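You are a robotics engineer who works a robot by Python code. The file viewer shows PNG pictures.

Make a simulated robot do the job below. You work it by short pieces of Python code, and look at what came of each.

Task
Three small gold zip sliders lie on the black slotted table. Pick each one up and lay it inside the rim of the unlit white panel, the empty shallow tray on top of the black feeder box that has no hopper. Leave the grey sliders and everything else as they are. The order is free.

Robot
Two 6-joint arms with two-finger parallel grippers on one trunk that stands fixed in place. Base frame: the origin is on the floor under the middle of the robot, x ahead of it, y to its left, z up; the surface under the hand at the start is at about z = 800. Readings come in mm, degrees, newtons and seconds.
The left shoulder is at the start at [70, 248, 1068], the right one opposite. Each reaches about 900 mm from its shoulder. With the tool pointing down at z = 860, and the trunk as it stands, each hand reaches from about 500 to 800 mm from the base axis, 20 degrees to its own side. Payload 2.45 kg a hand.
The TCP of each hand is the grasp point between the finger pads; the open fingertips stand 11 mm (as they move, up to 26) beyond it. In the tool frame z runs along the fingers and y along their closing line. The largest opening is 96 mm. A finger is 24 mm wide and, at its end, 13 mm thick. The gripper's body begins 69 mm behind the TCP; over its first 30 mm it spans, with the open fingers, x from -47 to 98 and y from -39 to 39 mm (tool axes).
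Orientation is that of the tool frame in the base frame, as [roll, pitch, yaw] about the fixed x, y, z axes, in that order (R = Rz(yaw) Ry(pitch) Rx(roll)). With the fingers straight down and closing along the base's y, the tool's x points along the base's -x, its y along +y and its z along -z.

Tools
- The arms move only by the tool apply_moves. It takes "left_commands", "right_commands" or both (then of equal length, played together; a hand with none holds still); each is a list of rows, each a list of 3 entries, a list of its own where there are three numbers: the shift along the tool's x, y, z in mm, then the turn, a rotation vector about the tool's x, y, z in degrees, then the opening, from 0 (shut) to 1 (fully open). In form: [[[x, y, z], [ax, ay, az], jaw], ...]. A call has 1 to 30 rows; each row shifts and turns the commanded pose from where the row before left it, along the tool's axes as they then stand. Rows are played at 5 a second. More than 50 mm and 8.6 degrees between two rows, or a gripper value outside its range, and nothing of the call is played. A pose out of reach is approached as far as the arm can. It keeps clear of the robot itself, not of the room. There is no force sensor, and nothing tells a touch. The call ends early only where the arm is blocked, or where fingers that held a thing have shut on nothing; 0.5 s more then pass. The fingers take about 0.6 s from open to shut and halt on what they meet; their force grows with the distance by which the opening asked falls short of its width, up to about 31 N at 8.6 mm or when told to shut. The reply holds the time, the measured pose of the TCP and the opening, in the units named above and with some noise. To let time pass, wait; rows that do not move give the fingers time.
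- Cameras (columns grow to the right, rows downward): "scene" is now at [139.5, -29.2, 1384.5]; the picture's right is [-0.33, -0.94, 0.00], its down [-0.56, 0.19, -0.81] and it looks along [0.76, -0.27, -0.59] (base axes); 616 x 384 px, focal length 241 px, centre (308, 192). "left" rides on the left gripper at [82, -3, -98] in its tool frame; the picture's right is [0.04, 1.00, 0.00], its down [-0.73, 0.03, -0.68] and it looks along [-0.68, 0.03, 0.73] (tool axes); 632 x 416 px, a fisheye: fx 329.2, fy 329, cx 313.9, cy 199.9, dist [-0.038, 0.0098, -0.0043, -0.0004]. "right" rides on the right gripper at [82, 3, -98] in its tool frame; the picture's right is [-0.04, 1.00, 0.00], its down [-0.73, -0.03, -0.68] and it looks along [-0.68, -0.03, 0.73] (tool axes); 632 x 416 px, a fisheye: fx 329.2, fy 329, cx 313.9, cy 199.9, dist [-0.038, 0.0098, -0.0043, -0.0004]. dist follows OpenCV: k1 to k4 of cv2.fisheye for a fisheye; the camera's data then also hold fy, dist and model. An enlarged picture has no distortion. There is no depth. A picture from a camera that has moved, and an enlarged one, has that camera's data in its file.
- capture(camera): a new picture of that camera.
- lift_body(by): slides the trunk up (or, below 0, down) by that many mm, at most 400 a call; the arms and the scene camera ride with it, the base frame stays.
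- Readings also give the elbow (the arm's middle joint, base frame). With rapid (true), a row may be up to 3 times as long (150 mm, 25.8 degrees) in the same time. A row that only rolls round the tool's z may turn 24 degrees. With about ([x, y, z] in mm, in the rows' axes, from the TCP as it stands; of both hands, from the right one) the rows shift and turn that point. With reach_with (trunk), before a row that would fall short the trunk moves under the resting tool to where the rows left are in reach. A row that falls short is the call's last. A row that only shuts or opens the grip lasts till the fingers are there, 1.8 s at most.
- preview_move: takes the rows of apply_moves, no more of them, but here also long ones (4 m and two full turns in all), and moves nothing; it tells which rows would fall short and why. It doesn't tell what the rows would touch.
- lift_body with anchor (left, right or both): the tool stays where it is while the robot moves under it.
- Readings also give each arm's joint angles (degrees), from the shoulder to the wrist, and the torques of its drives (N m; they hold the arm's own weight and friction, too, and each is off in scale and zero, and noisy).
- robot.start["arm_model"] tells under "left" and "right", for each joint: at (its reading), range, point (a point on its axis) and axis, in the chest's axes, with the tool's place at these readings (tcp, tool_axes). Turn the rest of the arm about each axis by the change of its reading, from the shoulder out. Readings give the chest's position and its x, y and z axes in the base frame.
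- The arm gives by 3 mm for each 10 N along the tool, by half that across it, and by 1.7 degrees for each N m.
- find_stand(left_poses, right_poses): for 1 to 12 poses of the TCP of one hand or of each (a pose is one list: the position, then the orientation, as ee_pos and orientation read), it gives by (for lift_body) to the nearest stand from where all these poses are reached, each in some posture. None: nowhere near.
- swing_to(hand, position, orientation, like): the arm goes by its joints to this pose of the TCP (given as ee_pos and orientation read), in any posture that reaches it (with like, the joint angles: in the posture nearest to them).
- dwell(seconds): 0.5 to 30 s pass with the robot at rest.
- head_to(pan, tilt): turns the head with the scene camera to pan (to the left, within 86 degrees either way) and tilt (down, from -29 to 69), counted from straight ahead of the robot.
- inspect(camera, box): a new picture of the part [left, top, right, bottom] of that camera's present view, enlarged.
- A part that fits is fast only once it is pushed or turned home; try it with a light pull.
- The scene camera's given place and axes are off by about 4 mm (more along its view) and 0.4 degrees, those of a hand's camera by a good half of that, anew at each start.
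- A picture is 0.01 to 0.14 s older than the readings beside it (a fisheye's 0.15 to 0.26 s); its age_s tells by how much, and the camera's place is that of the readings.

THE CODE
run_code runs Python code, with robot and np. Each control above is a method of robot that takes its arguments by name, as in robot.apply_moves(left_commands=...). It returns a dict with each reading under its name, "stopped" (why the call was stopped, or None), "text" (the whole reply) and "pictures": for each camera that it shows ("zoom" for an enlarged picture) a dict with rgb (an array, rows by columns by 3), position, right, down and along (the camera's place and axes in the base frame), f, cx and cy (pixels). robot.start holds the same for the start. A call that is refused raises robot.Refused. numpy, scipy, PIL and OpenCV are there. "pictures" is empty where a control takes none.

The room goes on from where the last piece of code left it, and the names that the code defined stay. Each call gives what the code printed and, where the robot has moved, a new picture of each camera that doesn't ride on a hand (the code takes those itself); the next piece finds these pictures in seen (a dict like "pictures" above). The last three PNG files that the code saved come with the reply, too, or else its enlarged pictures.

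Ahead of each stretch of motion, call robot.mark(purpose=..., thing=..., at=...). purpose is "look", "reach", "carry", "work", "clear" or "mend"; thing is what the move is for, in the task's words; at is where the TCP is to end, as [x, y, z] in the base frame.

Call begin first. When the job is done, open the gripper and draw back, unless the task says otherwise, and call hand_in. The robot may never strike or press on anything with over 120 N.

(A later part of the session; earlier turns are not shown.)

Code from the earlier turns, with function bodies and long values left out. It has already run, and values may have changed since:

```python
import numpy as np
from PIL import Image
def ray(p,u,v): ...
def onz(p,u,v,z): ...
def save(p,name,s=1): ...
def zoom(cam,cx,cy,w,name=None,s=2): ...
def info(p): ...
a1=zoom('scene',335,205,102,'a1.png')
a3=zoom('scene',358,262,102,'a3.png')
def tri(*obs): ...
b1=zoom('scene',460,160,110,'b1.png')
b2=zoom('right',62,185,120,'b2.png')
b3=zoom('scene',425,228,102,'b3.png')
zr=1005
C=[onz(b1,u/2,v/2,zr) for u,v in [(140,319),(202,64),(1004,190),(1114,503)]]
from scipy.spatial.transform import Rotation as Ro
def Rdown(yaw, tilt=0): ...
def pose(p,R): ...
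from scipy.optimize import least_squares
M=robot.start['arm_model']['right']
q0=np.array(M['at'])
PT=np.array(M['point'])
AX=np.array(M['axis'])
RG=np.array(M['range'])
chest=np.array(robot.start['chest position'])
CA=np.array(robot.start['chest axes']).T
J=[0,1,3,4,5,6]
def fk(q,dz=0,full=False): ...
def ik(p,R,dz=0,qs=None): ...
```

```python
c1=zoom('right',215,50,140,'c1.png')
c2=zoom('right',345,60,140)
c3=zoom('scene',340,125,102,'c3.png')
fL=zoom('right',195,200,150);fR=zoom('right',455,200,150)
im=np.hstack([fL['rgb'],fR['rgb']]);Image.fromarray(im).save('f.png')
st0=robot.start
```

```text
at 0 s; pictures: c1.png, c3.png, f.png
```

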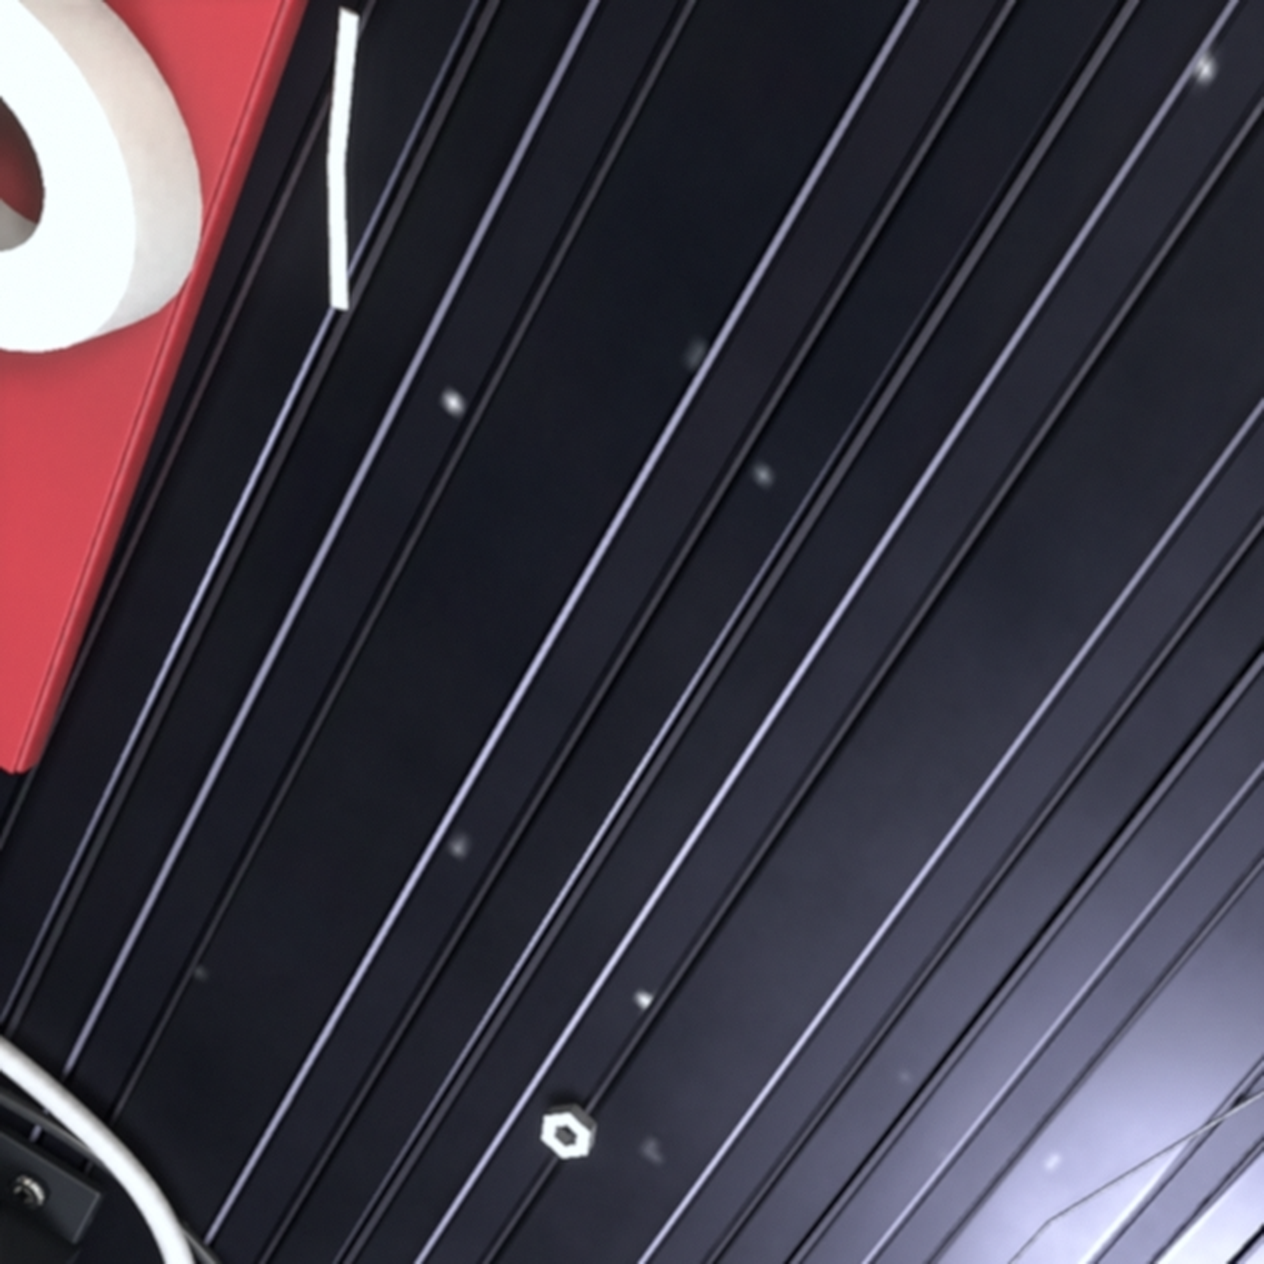

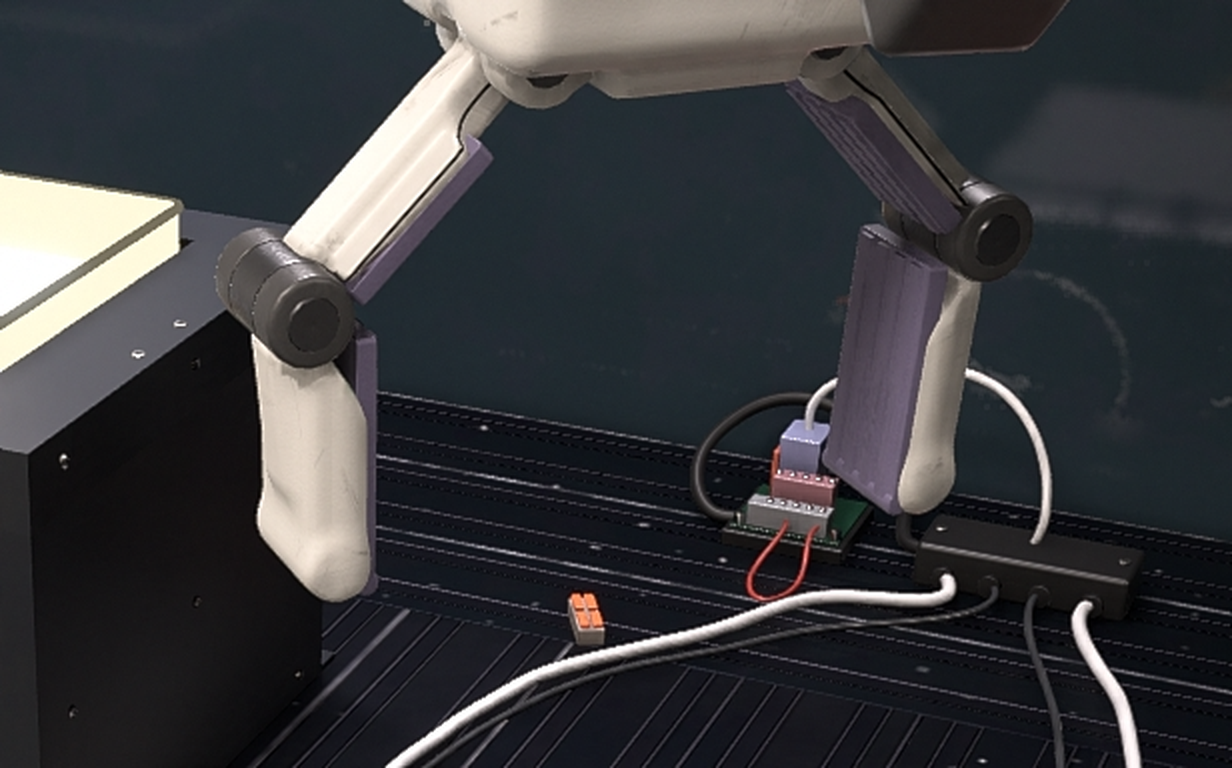

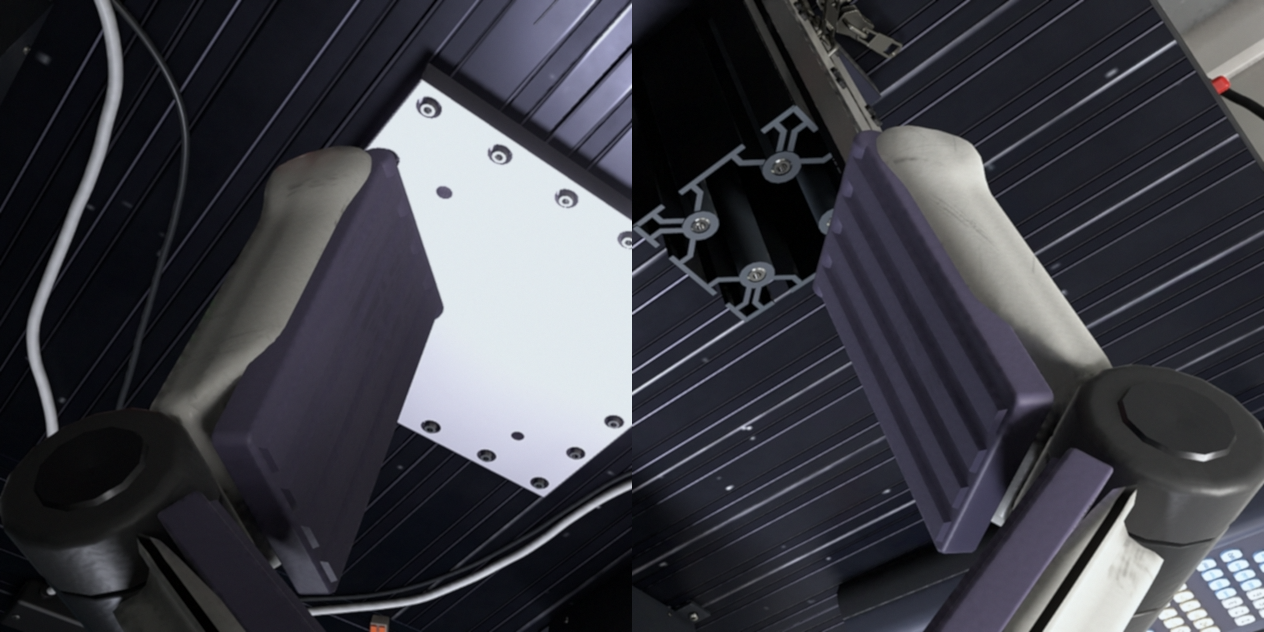

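```python
def crop(p,box,s):
    im=Image.fromarray(p['rgb']).crop(box);return im.resize((im.width*s,im.height*s),Image.BICUBIC)
im=Image.new('RGB',(1440,800));im.paste(crop(a3,(105,195,195,295),8),(0,0));im.paste(crop(a3,(395,175,485,275),8),(720,0));im.save('bc.png')
for n,p,yaw,tl in [('B',[515,-238,828],-57,[10,15,20,25]),('C',[482,-372,828],-53,[10,15,20,25]),('T1',[603,-786,1008],-45,[22,24,26,28,30]),('T3',[666,-723,1008],-42,[22,24,26,28,30])]:
  for t in tl:
    for dz in (0,):
        q,e=ik(np.array(p),Rdown(yaw,t),dz)
        print(n,t,dz,q,round(e,1))
```

```text
B 10 0 [134.9  -8.5   0.  113.9 -10.3 -16.4  73.1] 0.0
B 15 0 [135.2 -12.    0.  115.5 -22.2 -13.9  87.3] 0.0
B 20 0 [135.3 -15.6   0.  116.9 -37.8 -12.5 105.5] 0.0
B 25 0 [135.1 -19.2   0.  118.  -54.7 -12.5 125.1] 0.0
C 10 0 [138.3  22.1   0.  119.4 -70.7 -23.7 104.1] 0.0
C 15 0 [138.1  19.7   0.  122.  -86.1 -23.8 121.1] 0.0
C 20 0 [ 137.5   17.1    0.   124.5 -100.1  -25.5  137. ] 0.0
C 25 0 [ 136.6   14.3    0.   126.7 -111.2  -28.6  150.4] 0.0
T1 22 0 [111.7  44.4   0.   10.4 -15.6 -73.1   1.4] 1.8
T1 24 0 [120.3  45.2   0.   24.1 -23.1 -64.5   5.1] 0.0
T1 26 0 [125.1  46.1   0.   31.8 -28.2 -59.    8.2] 0.0
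T1 28 0 [128.5  46.8   0.   37.3 -32.6 -54.6  11.2] 0.0
T1 30 0 [131.3  47.6   0.   41.9 -36.7 -50.9  14.1] 0.0
T3 22 0 [109.4  37.4   0.   10.4 -13.7 -72.6   5.3] 6.0
T3 24 0 [109.3  37.4   0.   10.4 -13.9 -71.1   5.4] 0.1
T3 26 0 [118.4  38.2   0.   26.6 -21.3 -60.9   9.5] 0.0
T3 28 0 [122.1  38.8   0.   33.4 -25.4 -55.6  12.3] 0.0
T3 30 0 [124.8  39.3   0.   38.5 -29.1 -51.2  15. ] 0.0
at 0 s; pictures: bc.png
```

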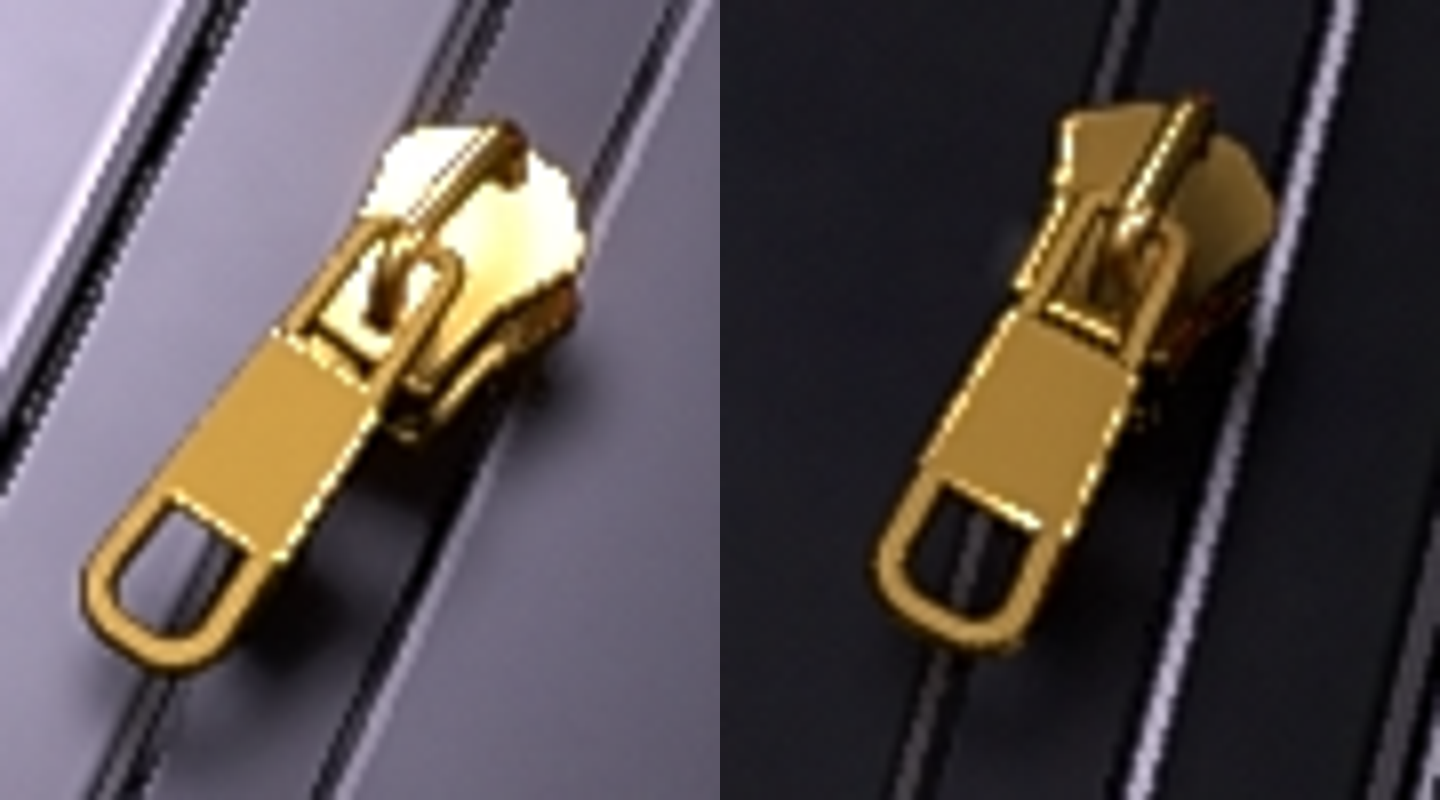

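```python
def meas(r): return np.array(r['right_ee_pos']),Ro.from_euler('xyz',r['right_orientation'],degrees=True)
def totool(p,r):
    P,R=meas(r);q=dict(p);Ri=R.inv()
    q['position']=Ri.apply(p['position']-P)
    for k in ('right','down','along'): q[k]=Ri.apply(p[k])
    return q
def onplane(p,u,v,ax,val):
    d=ray(p,u,v); return p['position']+d*(val-p['position'][ax])/d[ax]
np.set_printoptions(precision=3)
print(info(totool(fL,st0)))
np.set_printoptions(precision=1)
tL=totool(fL,st0);tR=totool(fR,st0)
for uv in [(398,158),(442,310),(335,590),(248,440)]: print('L',onplane(tL,*uv,1,-48))
for uv in [(857,138),(815,290),(943,550),(1020,398)]: print('R',onplane(tR,uv[0]-632,uv[1],1,48))
ts=totool(c3,st0)
print('tri L near',tri((tL,398,158),(ts,893/2,513/2)),'far',tri((tL,442,310),(ts,825/2,468/2)),'knuckle',tri((tL,90,466),(ts,996/2,237/2)))
print('tri R near',tri((tR,857-632,138),(ts,376/2,590/2)),'knuckle',tri((tR,1177-632,422),(ts,312/2,322/2)))

from scipy.spatial.transform import Slerp
from scipy.interpolate import CubicSpline
cmdP,cmdR=meas(st0);cmdJ=1.0
def torows(poses,P=None,R=None):
    P=cmdP if P is None else P;R=cmdR if R is None else R
    rows=[]
    for p,r,j in poses:
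        rows.append([[float(x) for x in R.inv().apply(p-P)],[float(x) for x in (R.inv()*r).as_rotvec(degrees=True)],float(j)])
        P,R=p,r
    return rows
def ease(n,a=0.25):
    t=np.linspace(0,1,1001);v=np.clip(np.minimum(t,1-t)/a,0,1)*0.85+0.15;s=np.cumsum(v);s=(s-s[0])/(s[-1]-s[0])
    return np.interp(np.arange(1,n+1)/n,t,s)
def bez(cp,t):
    cp=[np.array(c,float) for c in cp]
    while len(cp)>1: cp=[(1-t)*a+t*b for a,b in zip(cp[:-1],cp[1:])]
    return cp[0]
def path(cps,R1,j1,n,P0=None,R0=None,j0=None,rspan=(0,1),jspan=(0,1)):
    P0=cmdP if P0 is None else P0;R0=cmdR if R0 is None else R0;j0=cmdJ if j0 is None else j0
    cp=[P0]+list(cps);T=np.linspace(0,1,400);X=np.array([bez(cp,t) for t in T])
    L=np.r_[0,np.cumsum(np.linalg.norm(np.diff(X,axis=0),axis=1))];L=L/max(L[-1],1e-9)
    sl=Slerp([0,1],Ro.concatenate([R0,R1]));out=[]
    for s in ease(n):
        sr=np.clip((s-rspan[0])/(rspan[1]-rspan[0]),0,1);sj=np.clip((s-jspan[0])/(jspan[1]-jspan[0]),0,1)
        out.append((bez(cp,np.interp(s,L,T)),sl(sr),j0+(j1-j0)*sj))
    return out
def check(poses,q=None,dz=0):
    rows=torows(poses);q=np.array(last['right_joint angles']) if q is None else q
    for (p,r,j),row in zip(poses,rows):
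        q,e=ik(p,r,dz,q);print(p,round(np.linalg.norm(row[0])),round(np.linalg.norm(row[1]),1),round(j,2),q,round(e,1))
    print(robot.preview_move(right_commands=rows)['text'])
def go(poses):
    global cmdP,cmdR,cmdJ,last
    r=robot.apply_moves(right_commands=torows(poses));last=r
    cmdP,cmdR,cmdJ=poses[-1]
    P,R=meas(r)
    print('stopped',r['stopped'],'t',r['time_s'],'pos',P,'err',P-cmdP,'rot err',(R*cmdR.inv()).as_rotvec(degrees=True),'grip',r['right_grip_width'],'q',r['right_joint angles'],'tq',r['right_joint torques'],'chest',r['chest position'])
    return r
last=st0
RB=Rdown(-56.5,10)
gB=np.array([513.5,-237.,806.])
preB=gB-RB.apply([2,0,26+60])
pl=path([preB+RB.apply([0,0,-120]),preB],RB,0.36,10)
check(pl)
```

```text
{'position': array([ 82.396,   2.372, -98.504]), 'right': array([-0.042,  0.999, -0.002]), 'down': array([-0.735, -0.032, -0.678]), 'along': array([-0.677, -0.027,  0.735]), 'f': 1145.4, 'cx': 785.4, 'cy': 315.3, 'age_s': 0.226}
L [  4.  -48.   17.2]
L [-19.5 -48.   15.4]
L [-16.1 -48.  -31. ]
L [  8.1 -48.  -31.7]
R [15.7 48.   0.1]
R [-6.1 48.  -0.1]
R [ -2.9  48.  -40.4]
R [ 17.9  48.  -40.5]
tri L near (array([ 11.2, -45.9,   8.3]), [2.1, 2.1]) far (array([-12.9, -46.5,   9.2]), [1.6, 1.6]) knuckle (array([ 13.8, -57.6, -39. ]), [1.2, 1.2])
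tri R near (array([12.1, 50.3,  7.1]), [1.1, 1.1]) knuckle (array([ 13.8,  62.4, -39.6]), [0.3, 0.3])
[ 560.4 -246.3 1176.7] 13 2.3 0.97 [156.6  -0.5   0.   75.7   0.1 -80.5   2.4] 0.0
[ 551.6 -241.4 1152.9] 26 4.8 0.92 [158.1  -1.4   0.   82.4   0.5 -74.6   7.3] 0.0
[ 539.7 -234.9 1117.9] 37 7.0 0.84 [159.2  -2.8   0.   90.7   1.1 -66.4  14.4] 0.0
[ 528.6 -229.2 1080.9] 39 7.3 0.76 [159.4  -4.6   0.   98.1   2.  -58.3  21.7] 0.0
[ 519.2 -224.8 1043.2] 39 7.3 0.68 [158.5  -6.5   0.  104.3   3.  -50.5  28.9] 0.0
[ 511.7 -221.9 1005. ] 39 7.3 0.6 [156.5  -8.4   0.  109.3   4.  -42.9  36.1] 0.0
[ 506.7 -220.9  966.2] 39 7.3 0.52 [153.4 -10.    0.  112.9   4.6 -35.7  43.8] 0.0
[ 504.7 -222.2  928.9] 37 7.0 0.44 [149.4 -11.1   0.  115.1   4.  -29.3  52.1] 0.0
[ 505.4 -224.6  903.3] 26 4.8 0.39 [146.1 -11.4   0.  115.7   2.2 -25.3  59.1] 0.0
[ 506.3 -226.2  891. ] 12 2.3 0.36 [144.4 -11.4   0.  115.7   0.7 -23.6  62.9] 0.0
every row is in reach
at 0 s; pictures: scene
```

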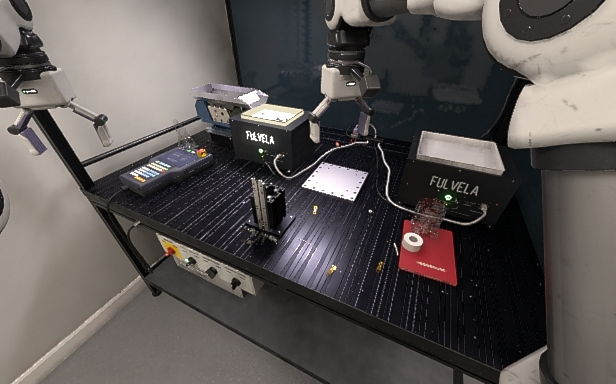

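```python
robot.mark(purpose='reach',thing='first gold zip slider',at=[float(x) for x in gB-RB.apply([2,0,24])])
r1=go(pl)
h1=robot.capture(camera='right')['pictures']['right'];save(h1,'h1.png',2)
d1=zoom('right',322,115,150,'d1.png')
e1=zoom('scene',345,250,102,'e1.png')
print(info(d1),info(e1))
```

```text
stopped None t 2.6 pos [ 505.  -224.3  891.9] err [-1.3  1.9  0.9] rot err [ 0.1 -0.  -0.3] grip 34.0 q [145.6, -11.7, 0.0, 117.2, 2.1, -23.1, 61.9] tq [17.78, 1.48, 0.43, -4.46, -0.11, 0.16, -0.1] chest [3.7, -0.5, 1069.3]
{'position': array([ 453.7, -140.4,  974.5]), 'right': array([0.9, 0.5, 0. ]), 'down': array([ 0.3, -0.5,  0.8]), 'along': array([ 0.4, -0.7, -0.6]), 'f': 1272.1, 'cx': 280.0, 'cy': 668.8, 'age_s': 0.244} {'position': array([ 139.4,  -28.7, 1384.5]), 'right': array([-0.3, -0.9,  0. ]), 'down': array([-0.6,  0.2, -0.8]), 'along': array([ 0.8, -0.3, -0.6]), 'f': 1448.3, 'cx': 86.0, 'cy': -156.0, 'age_s': 0.101}
at 3 s; pictures: scene, h1.png, d1.png, e1.png
```

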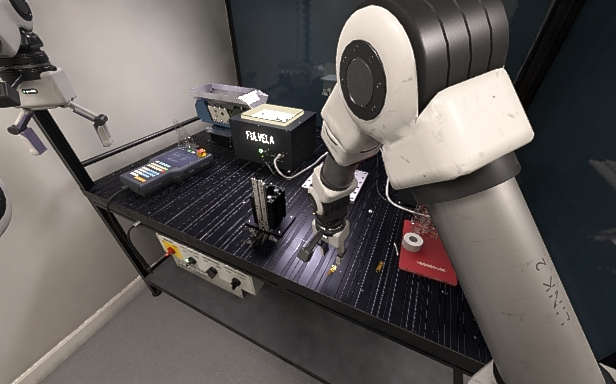

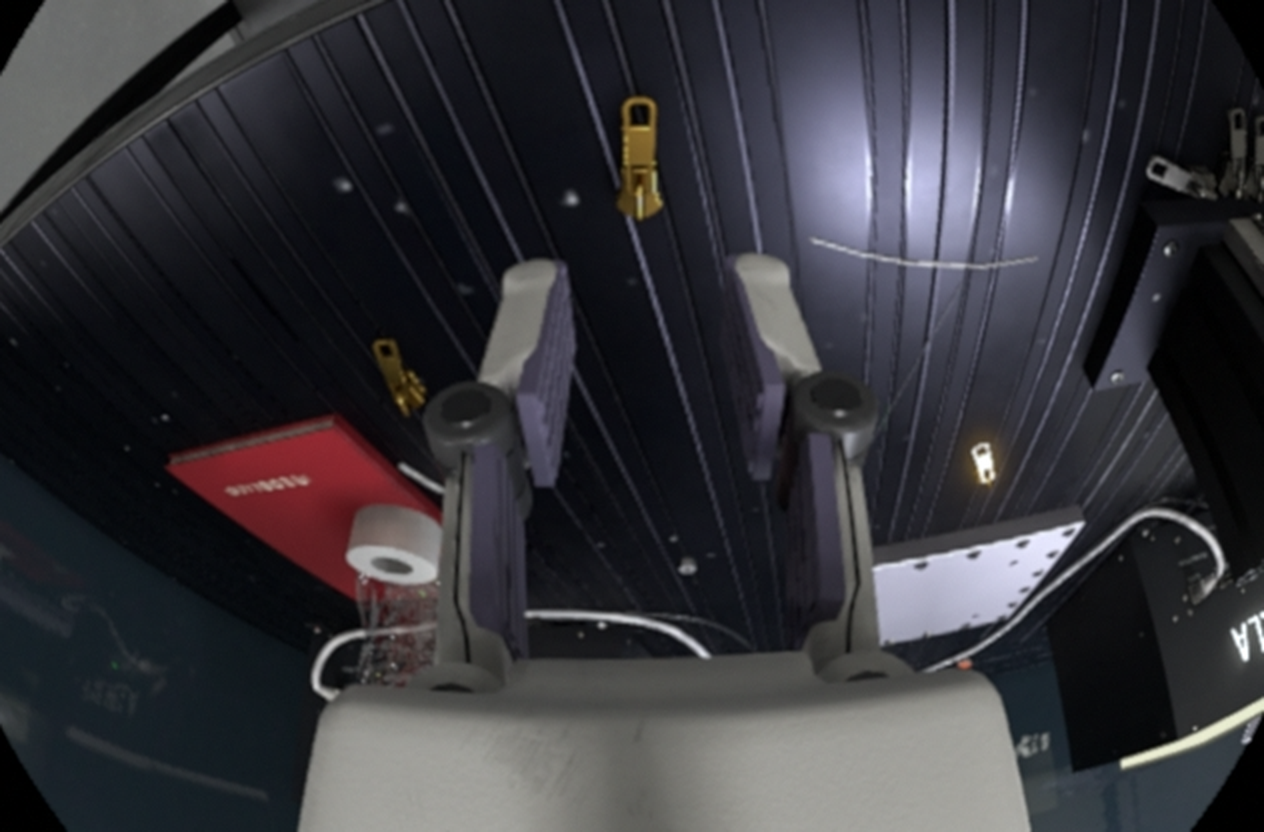

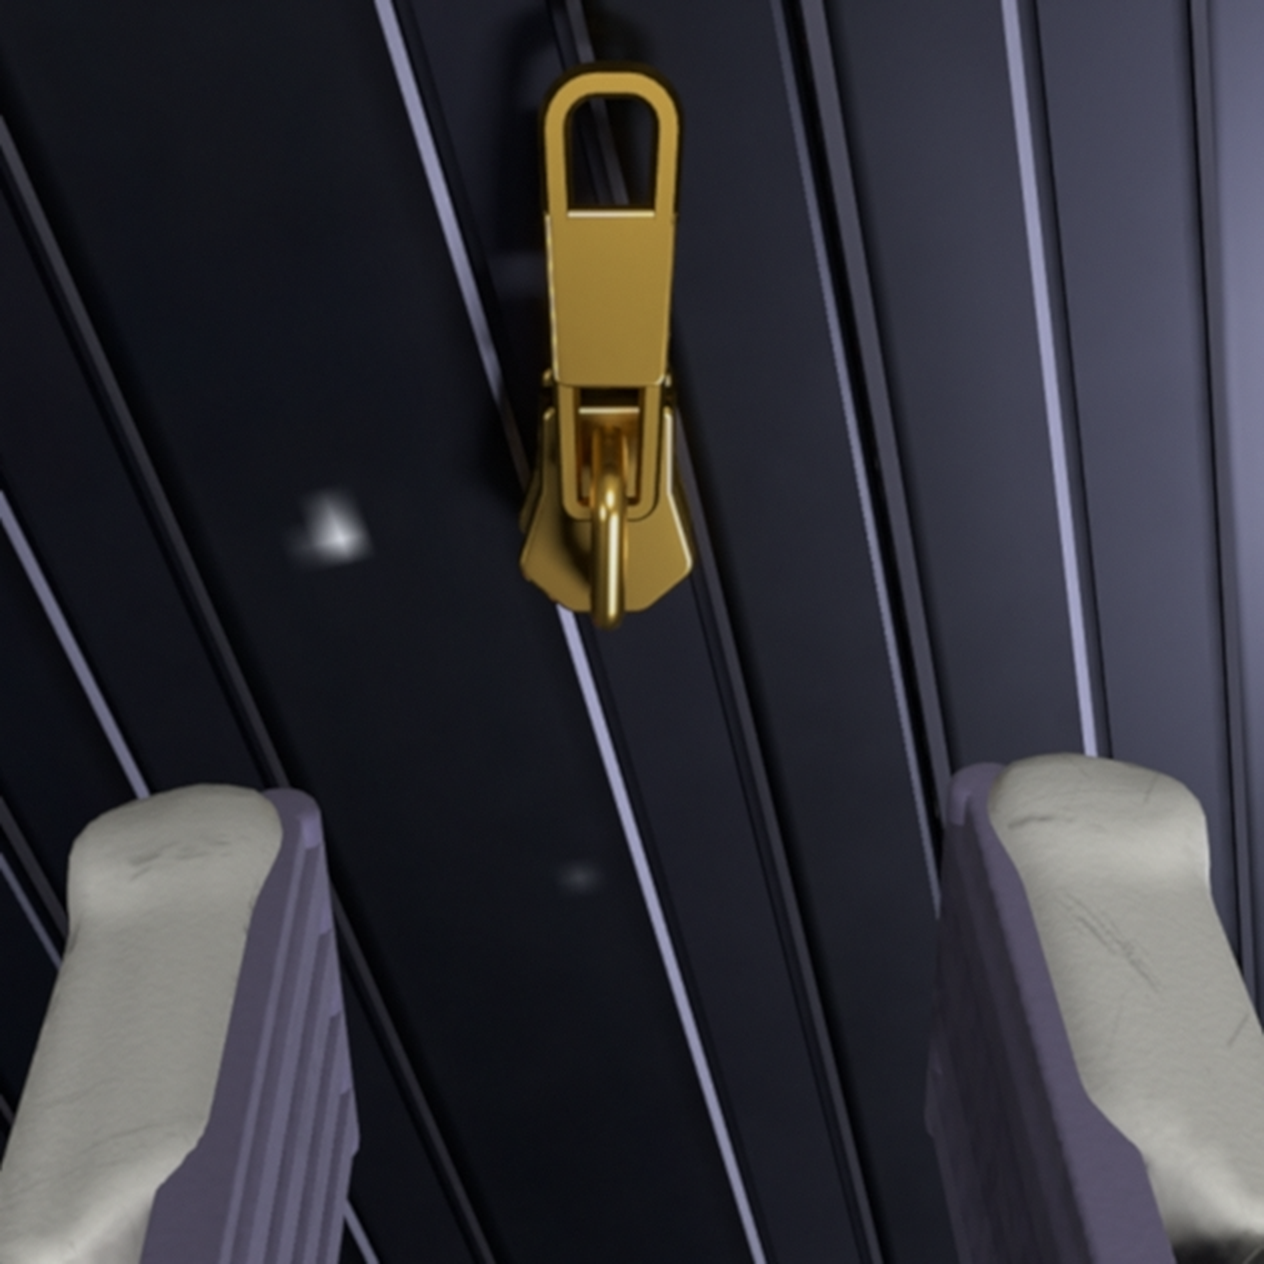

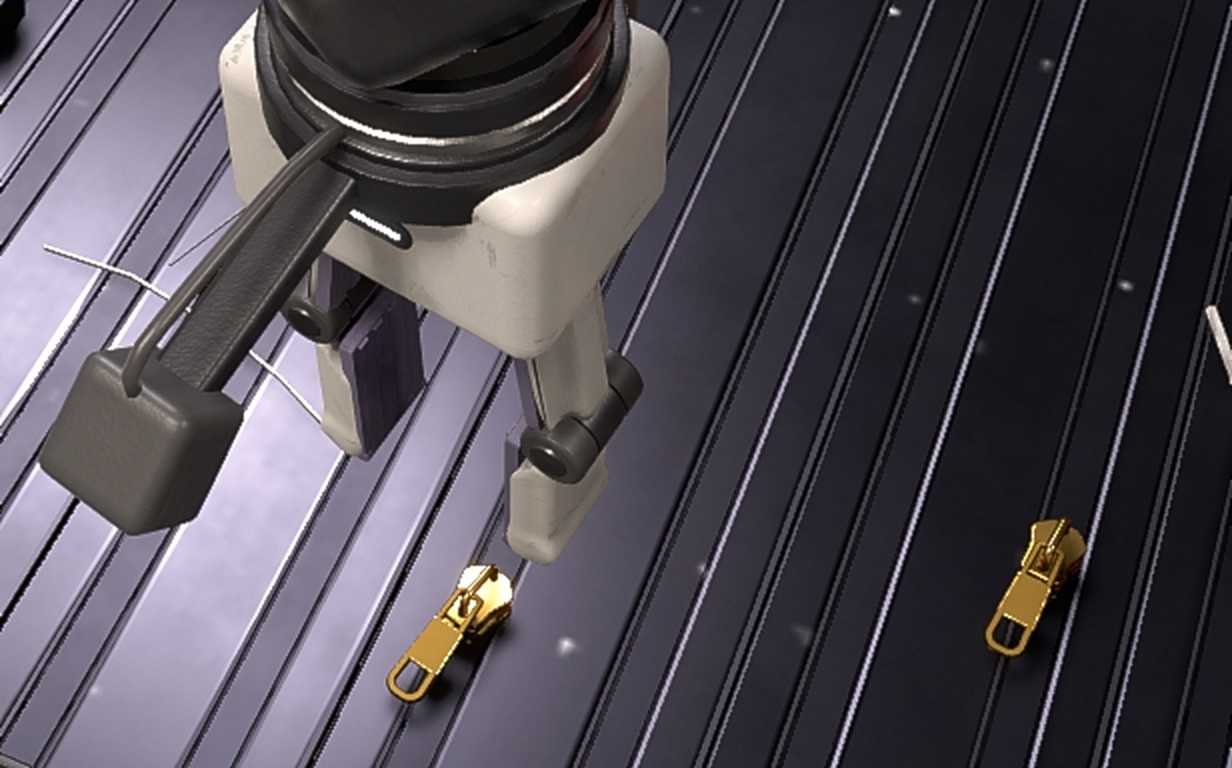

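```python
d2=zoom('right',326,235,150,'d2.png')
d3=zoom('right',485,205,150,'d3.png')
d4=zoom('right',195,165,150,'d4.png')
```

```text
at 3 s; pictures: d2.png, d3.png, d4.png
```

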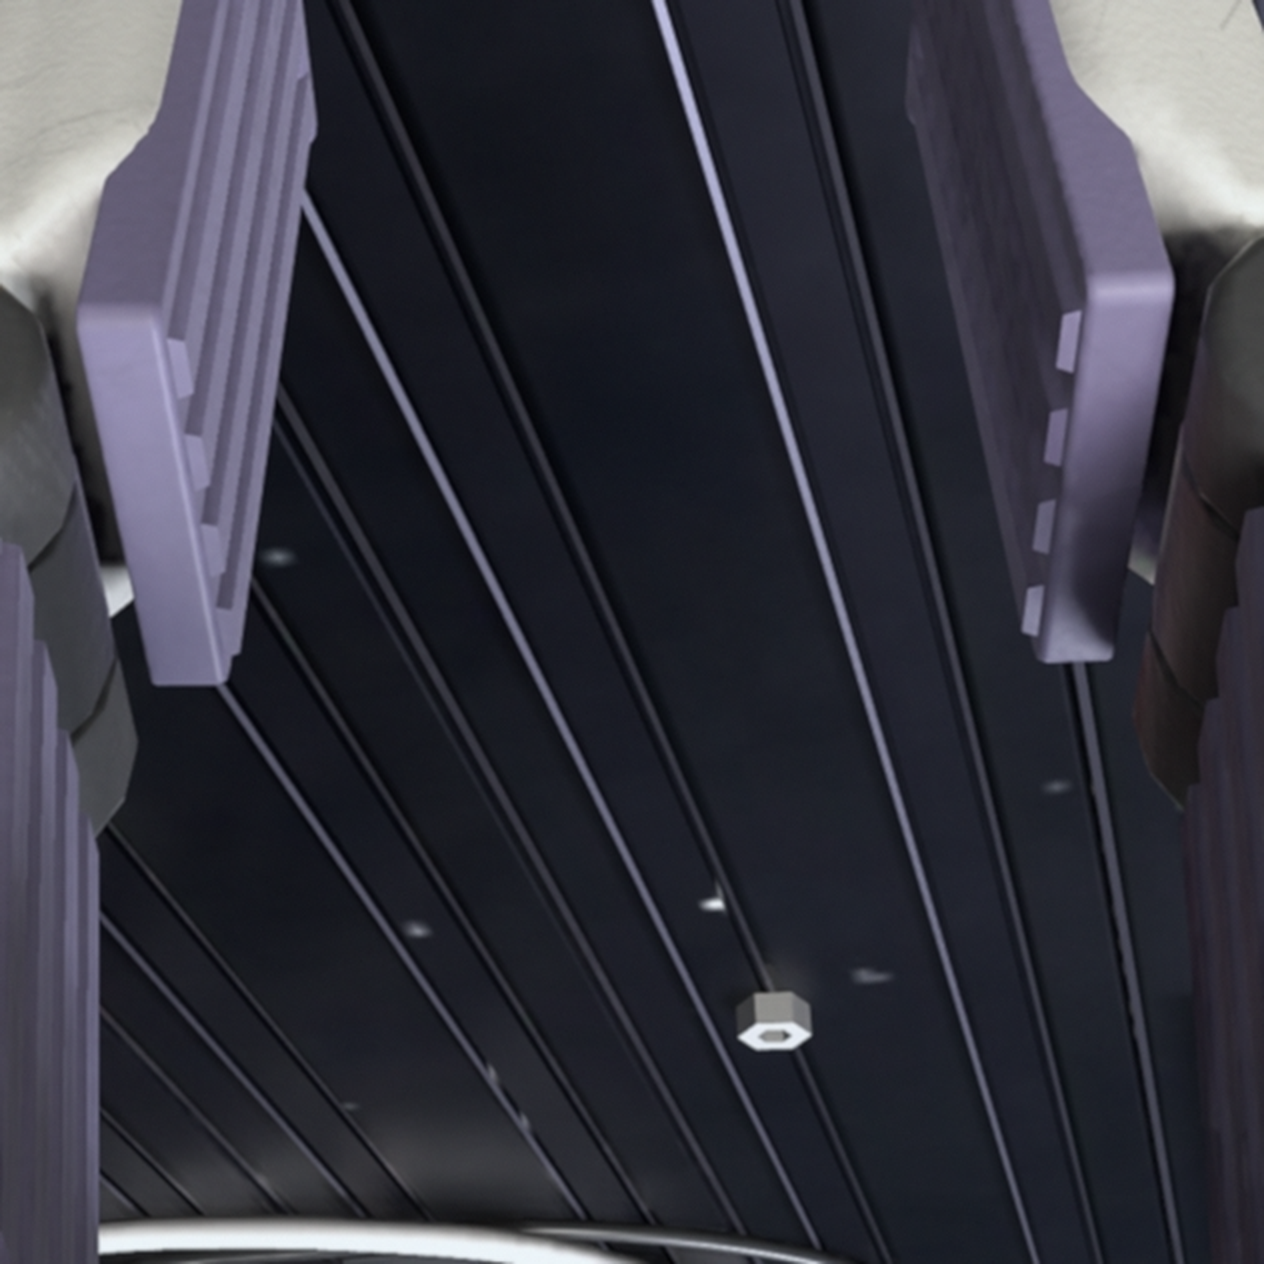

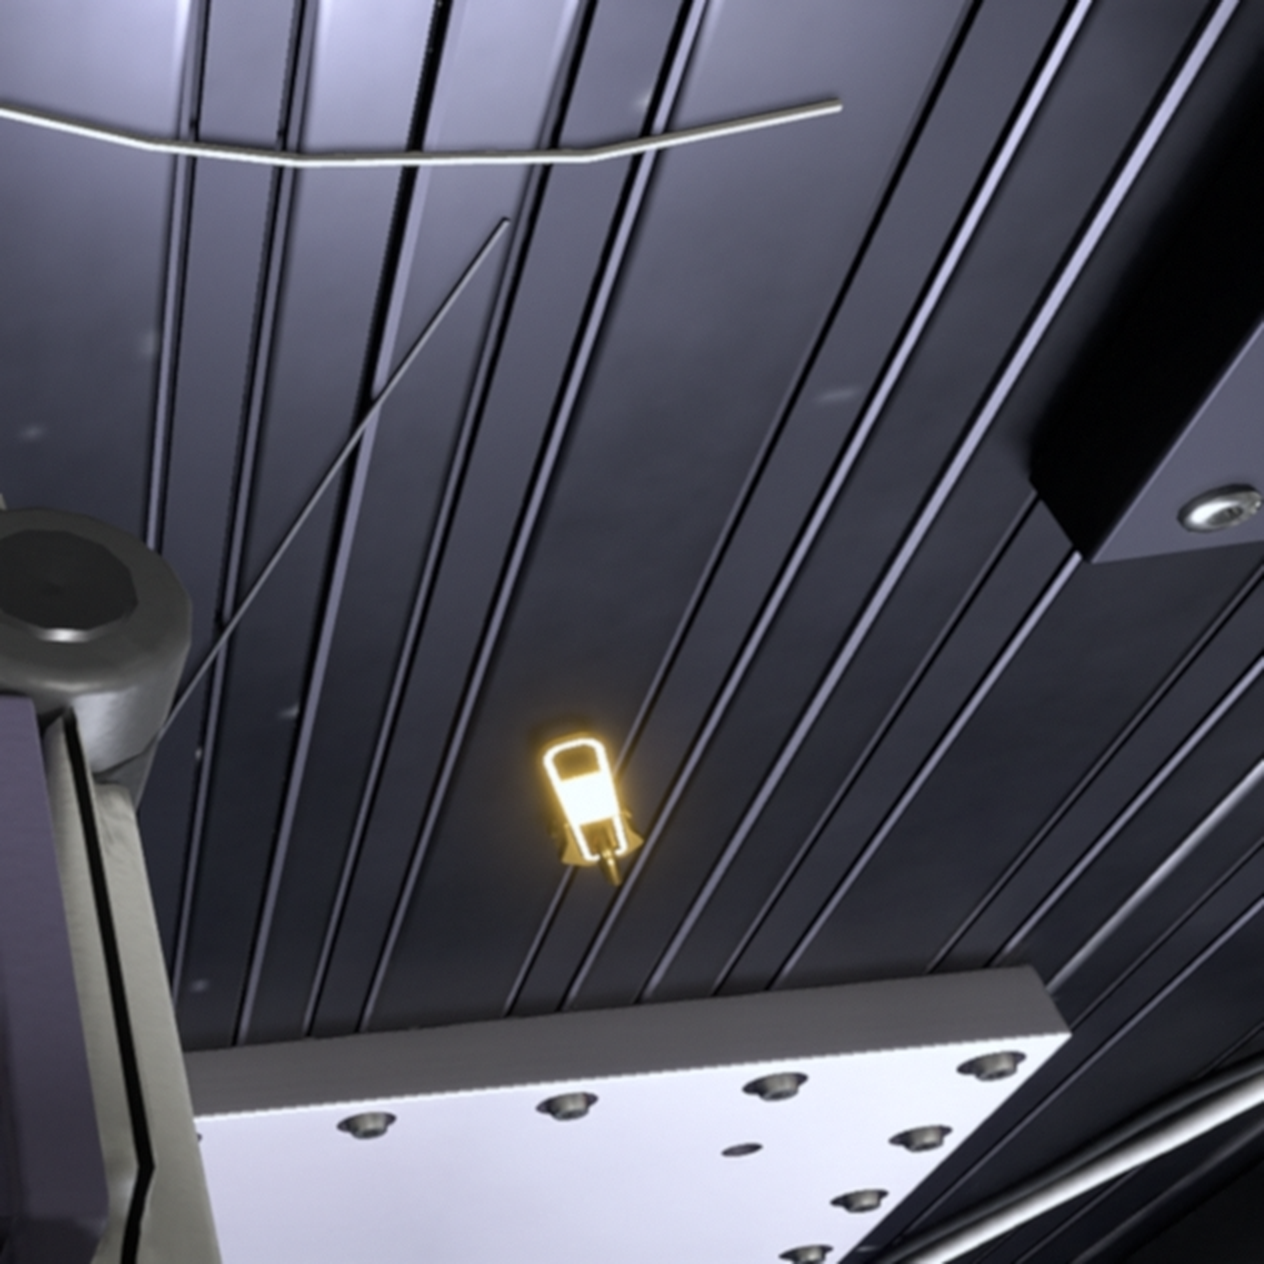

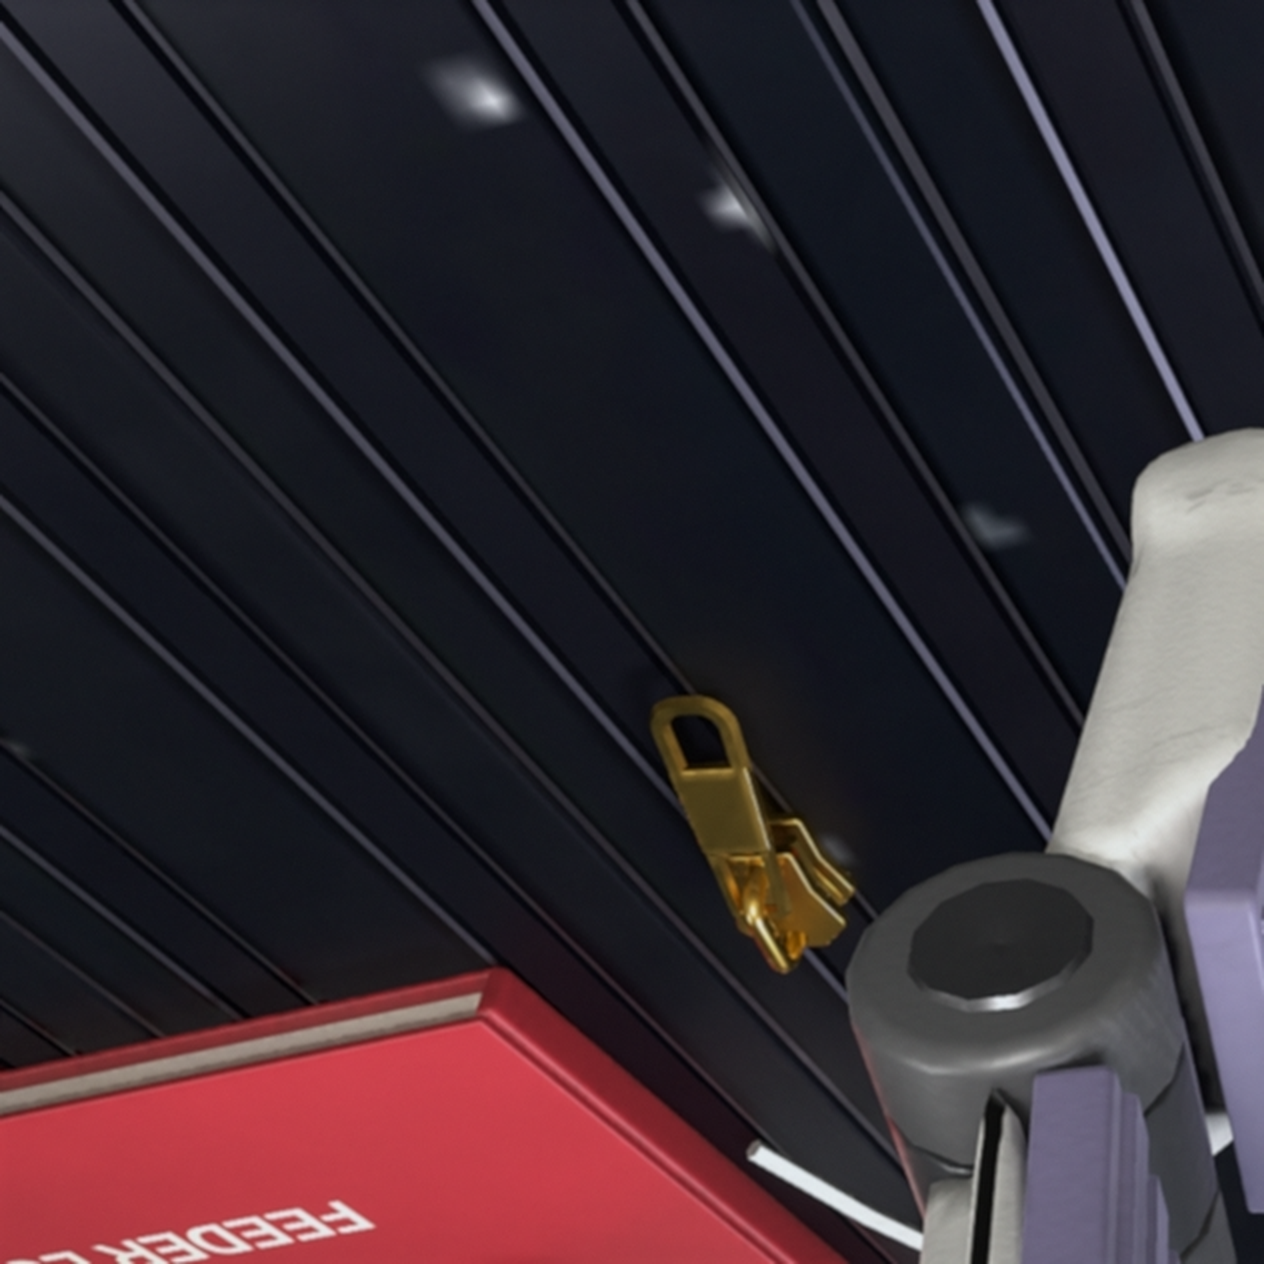

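```python
save(c2,'c2.png',2)
d5=zoom('right',326,200,250,'d5.png')
```

```text
at 3 s; pictures: c2.png, d5.png
```

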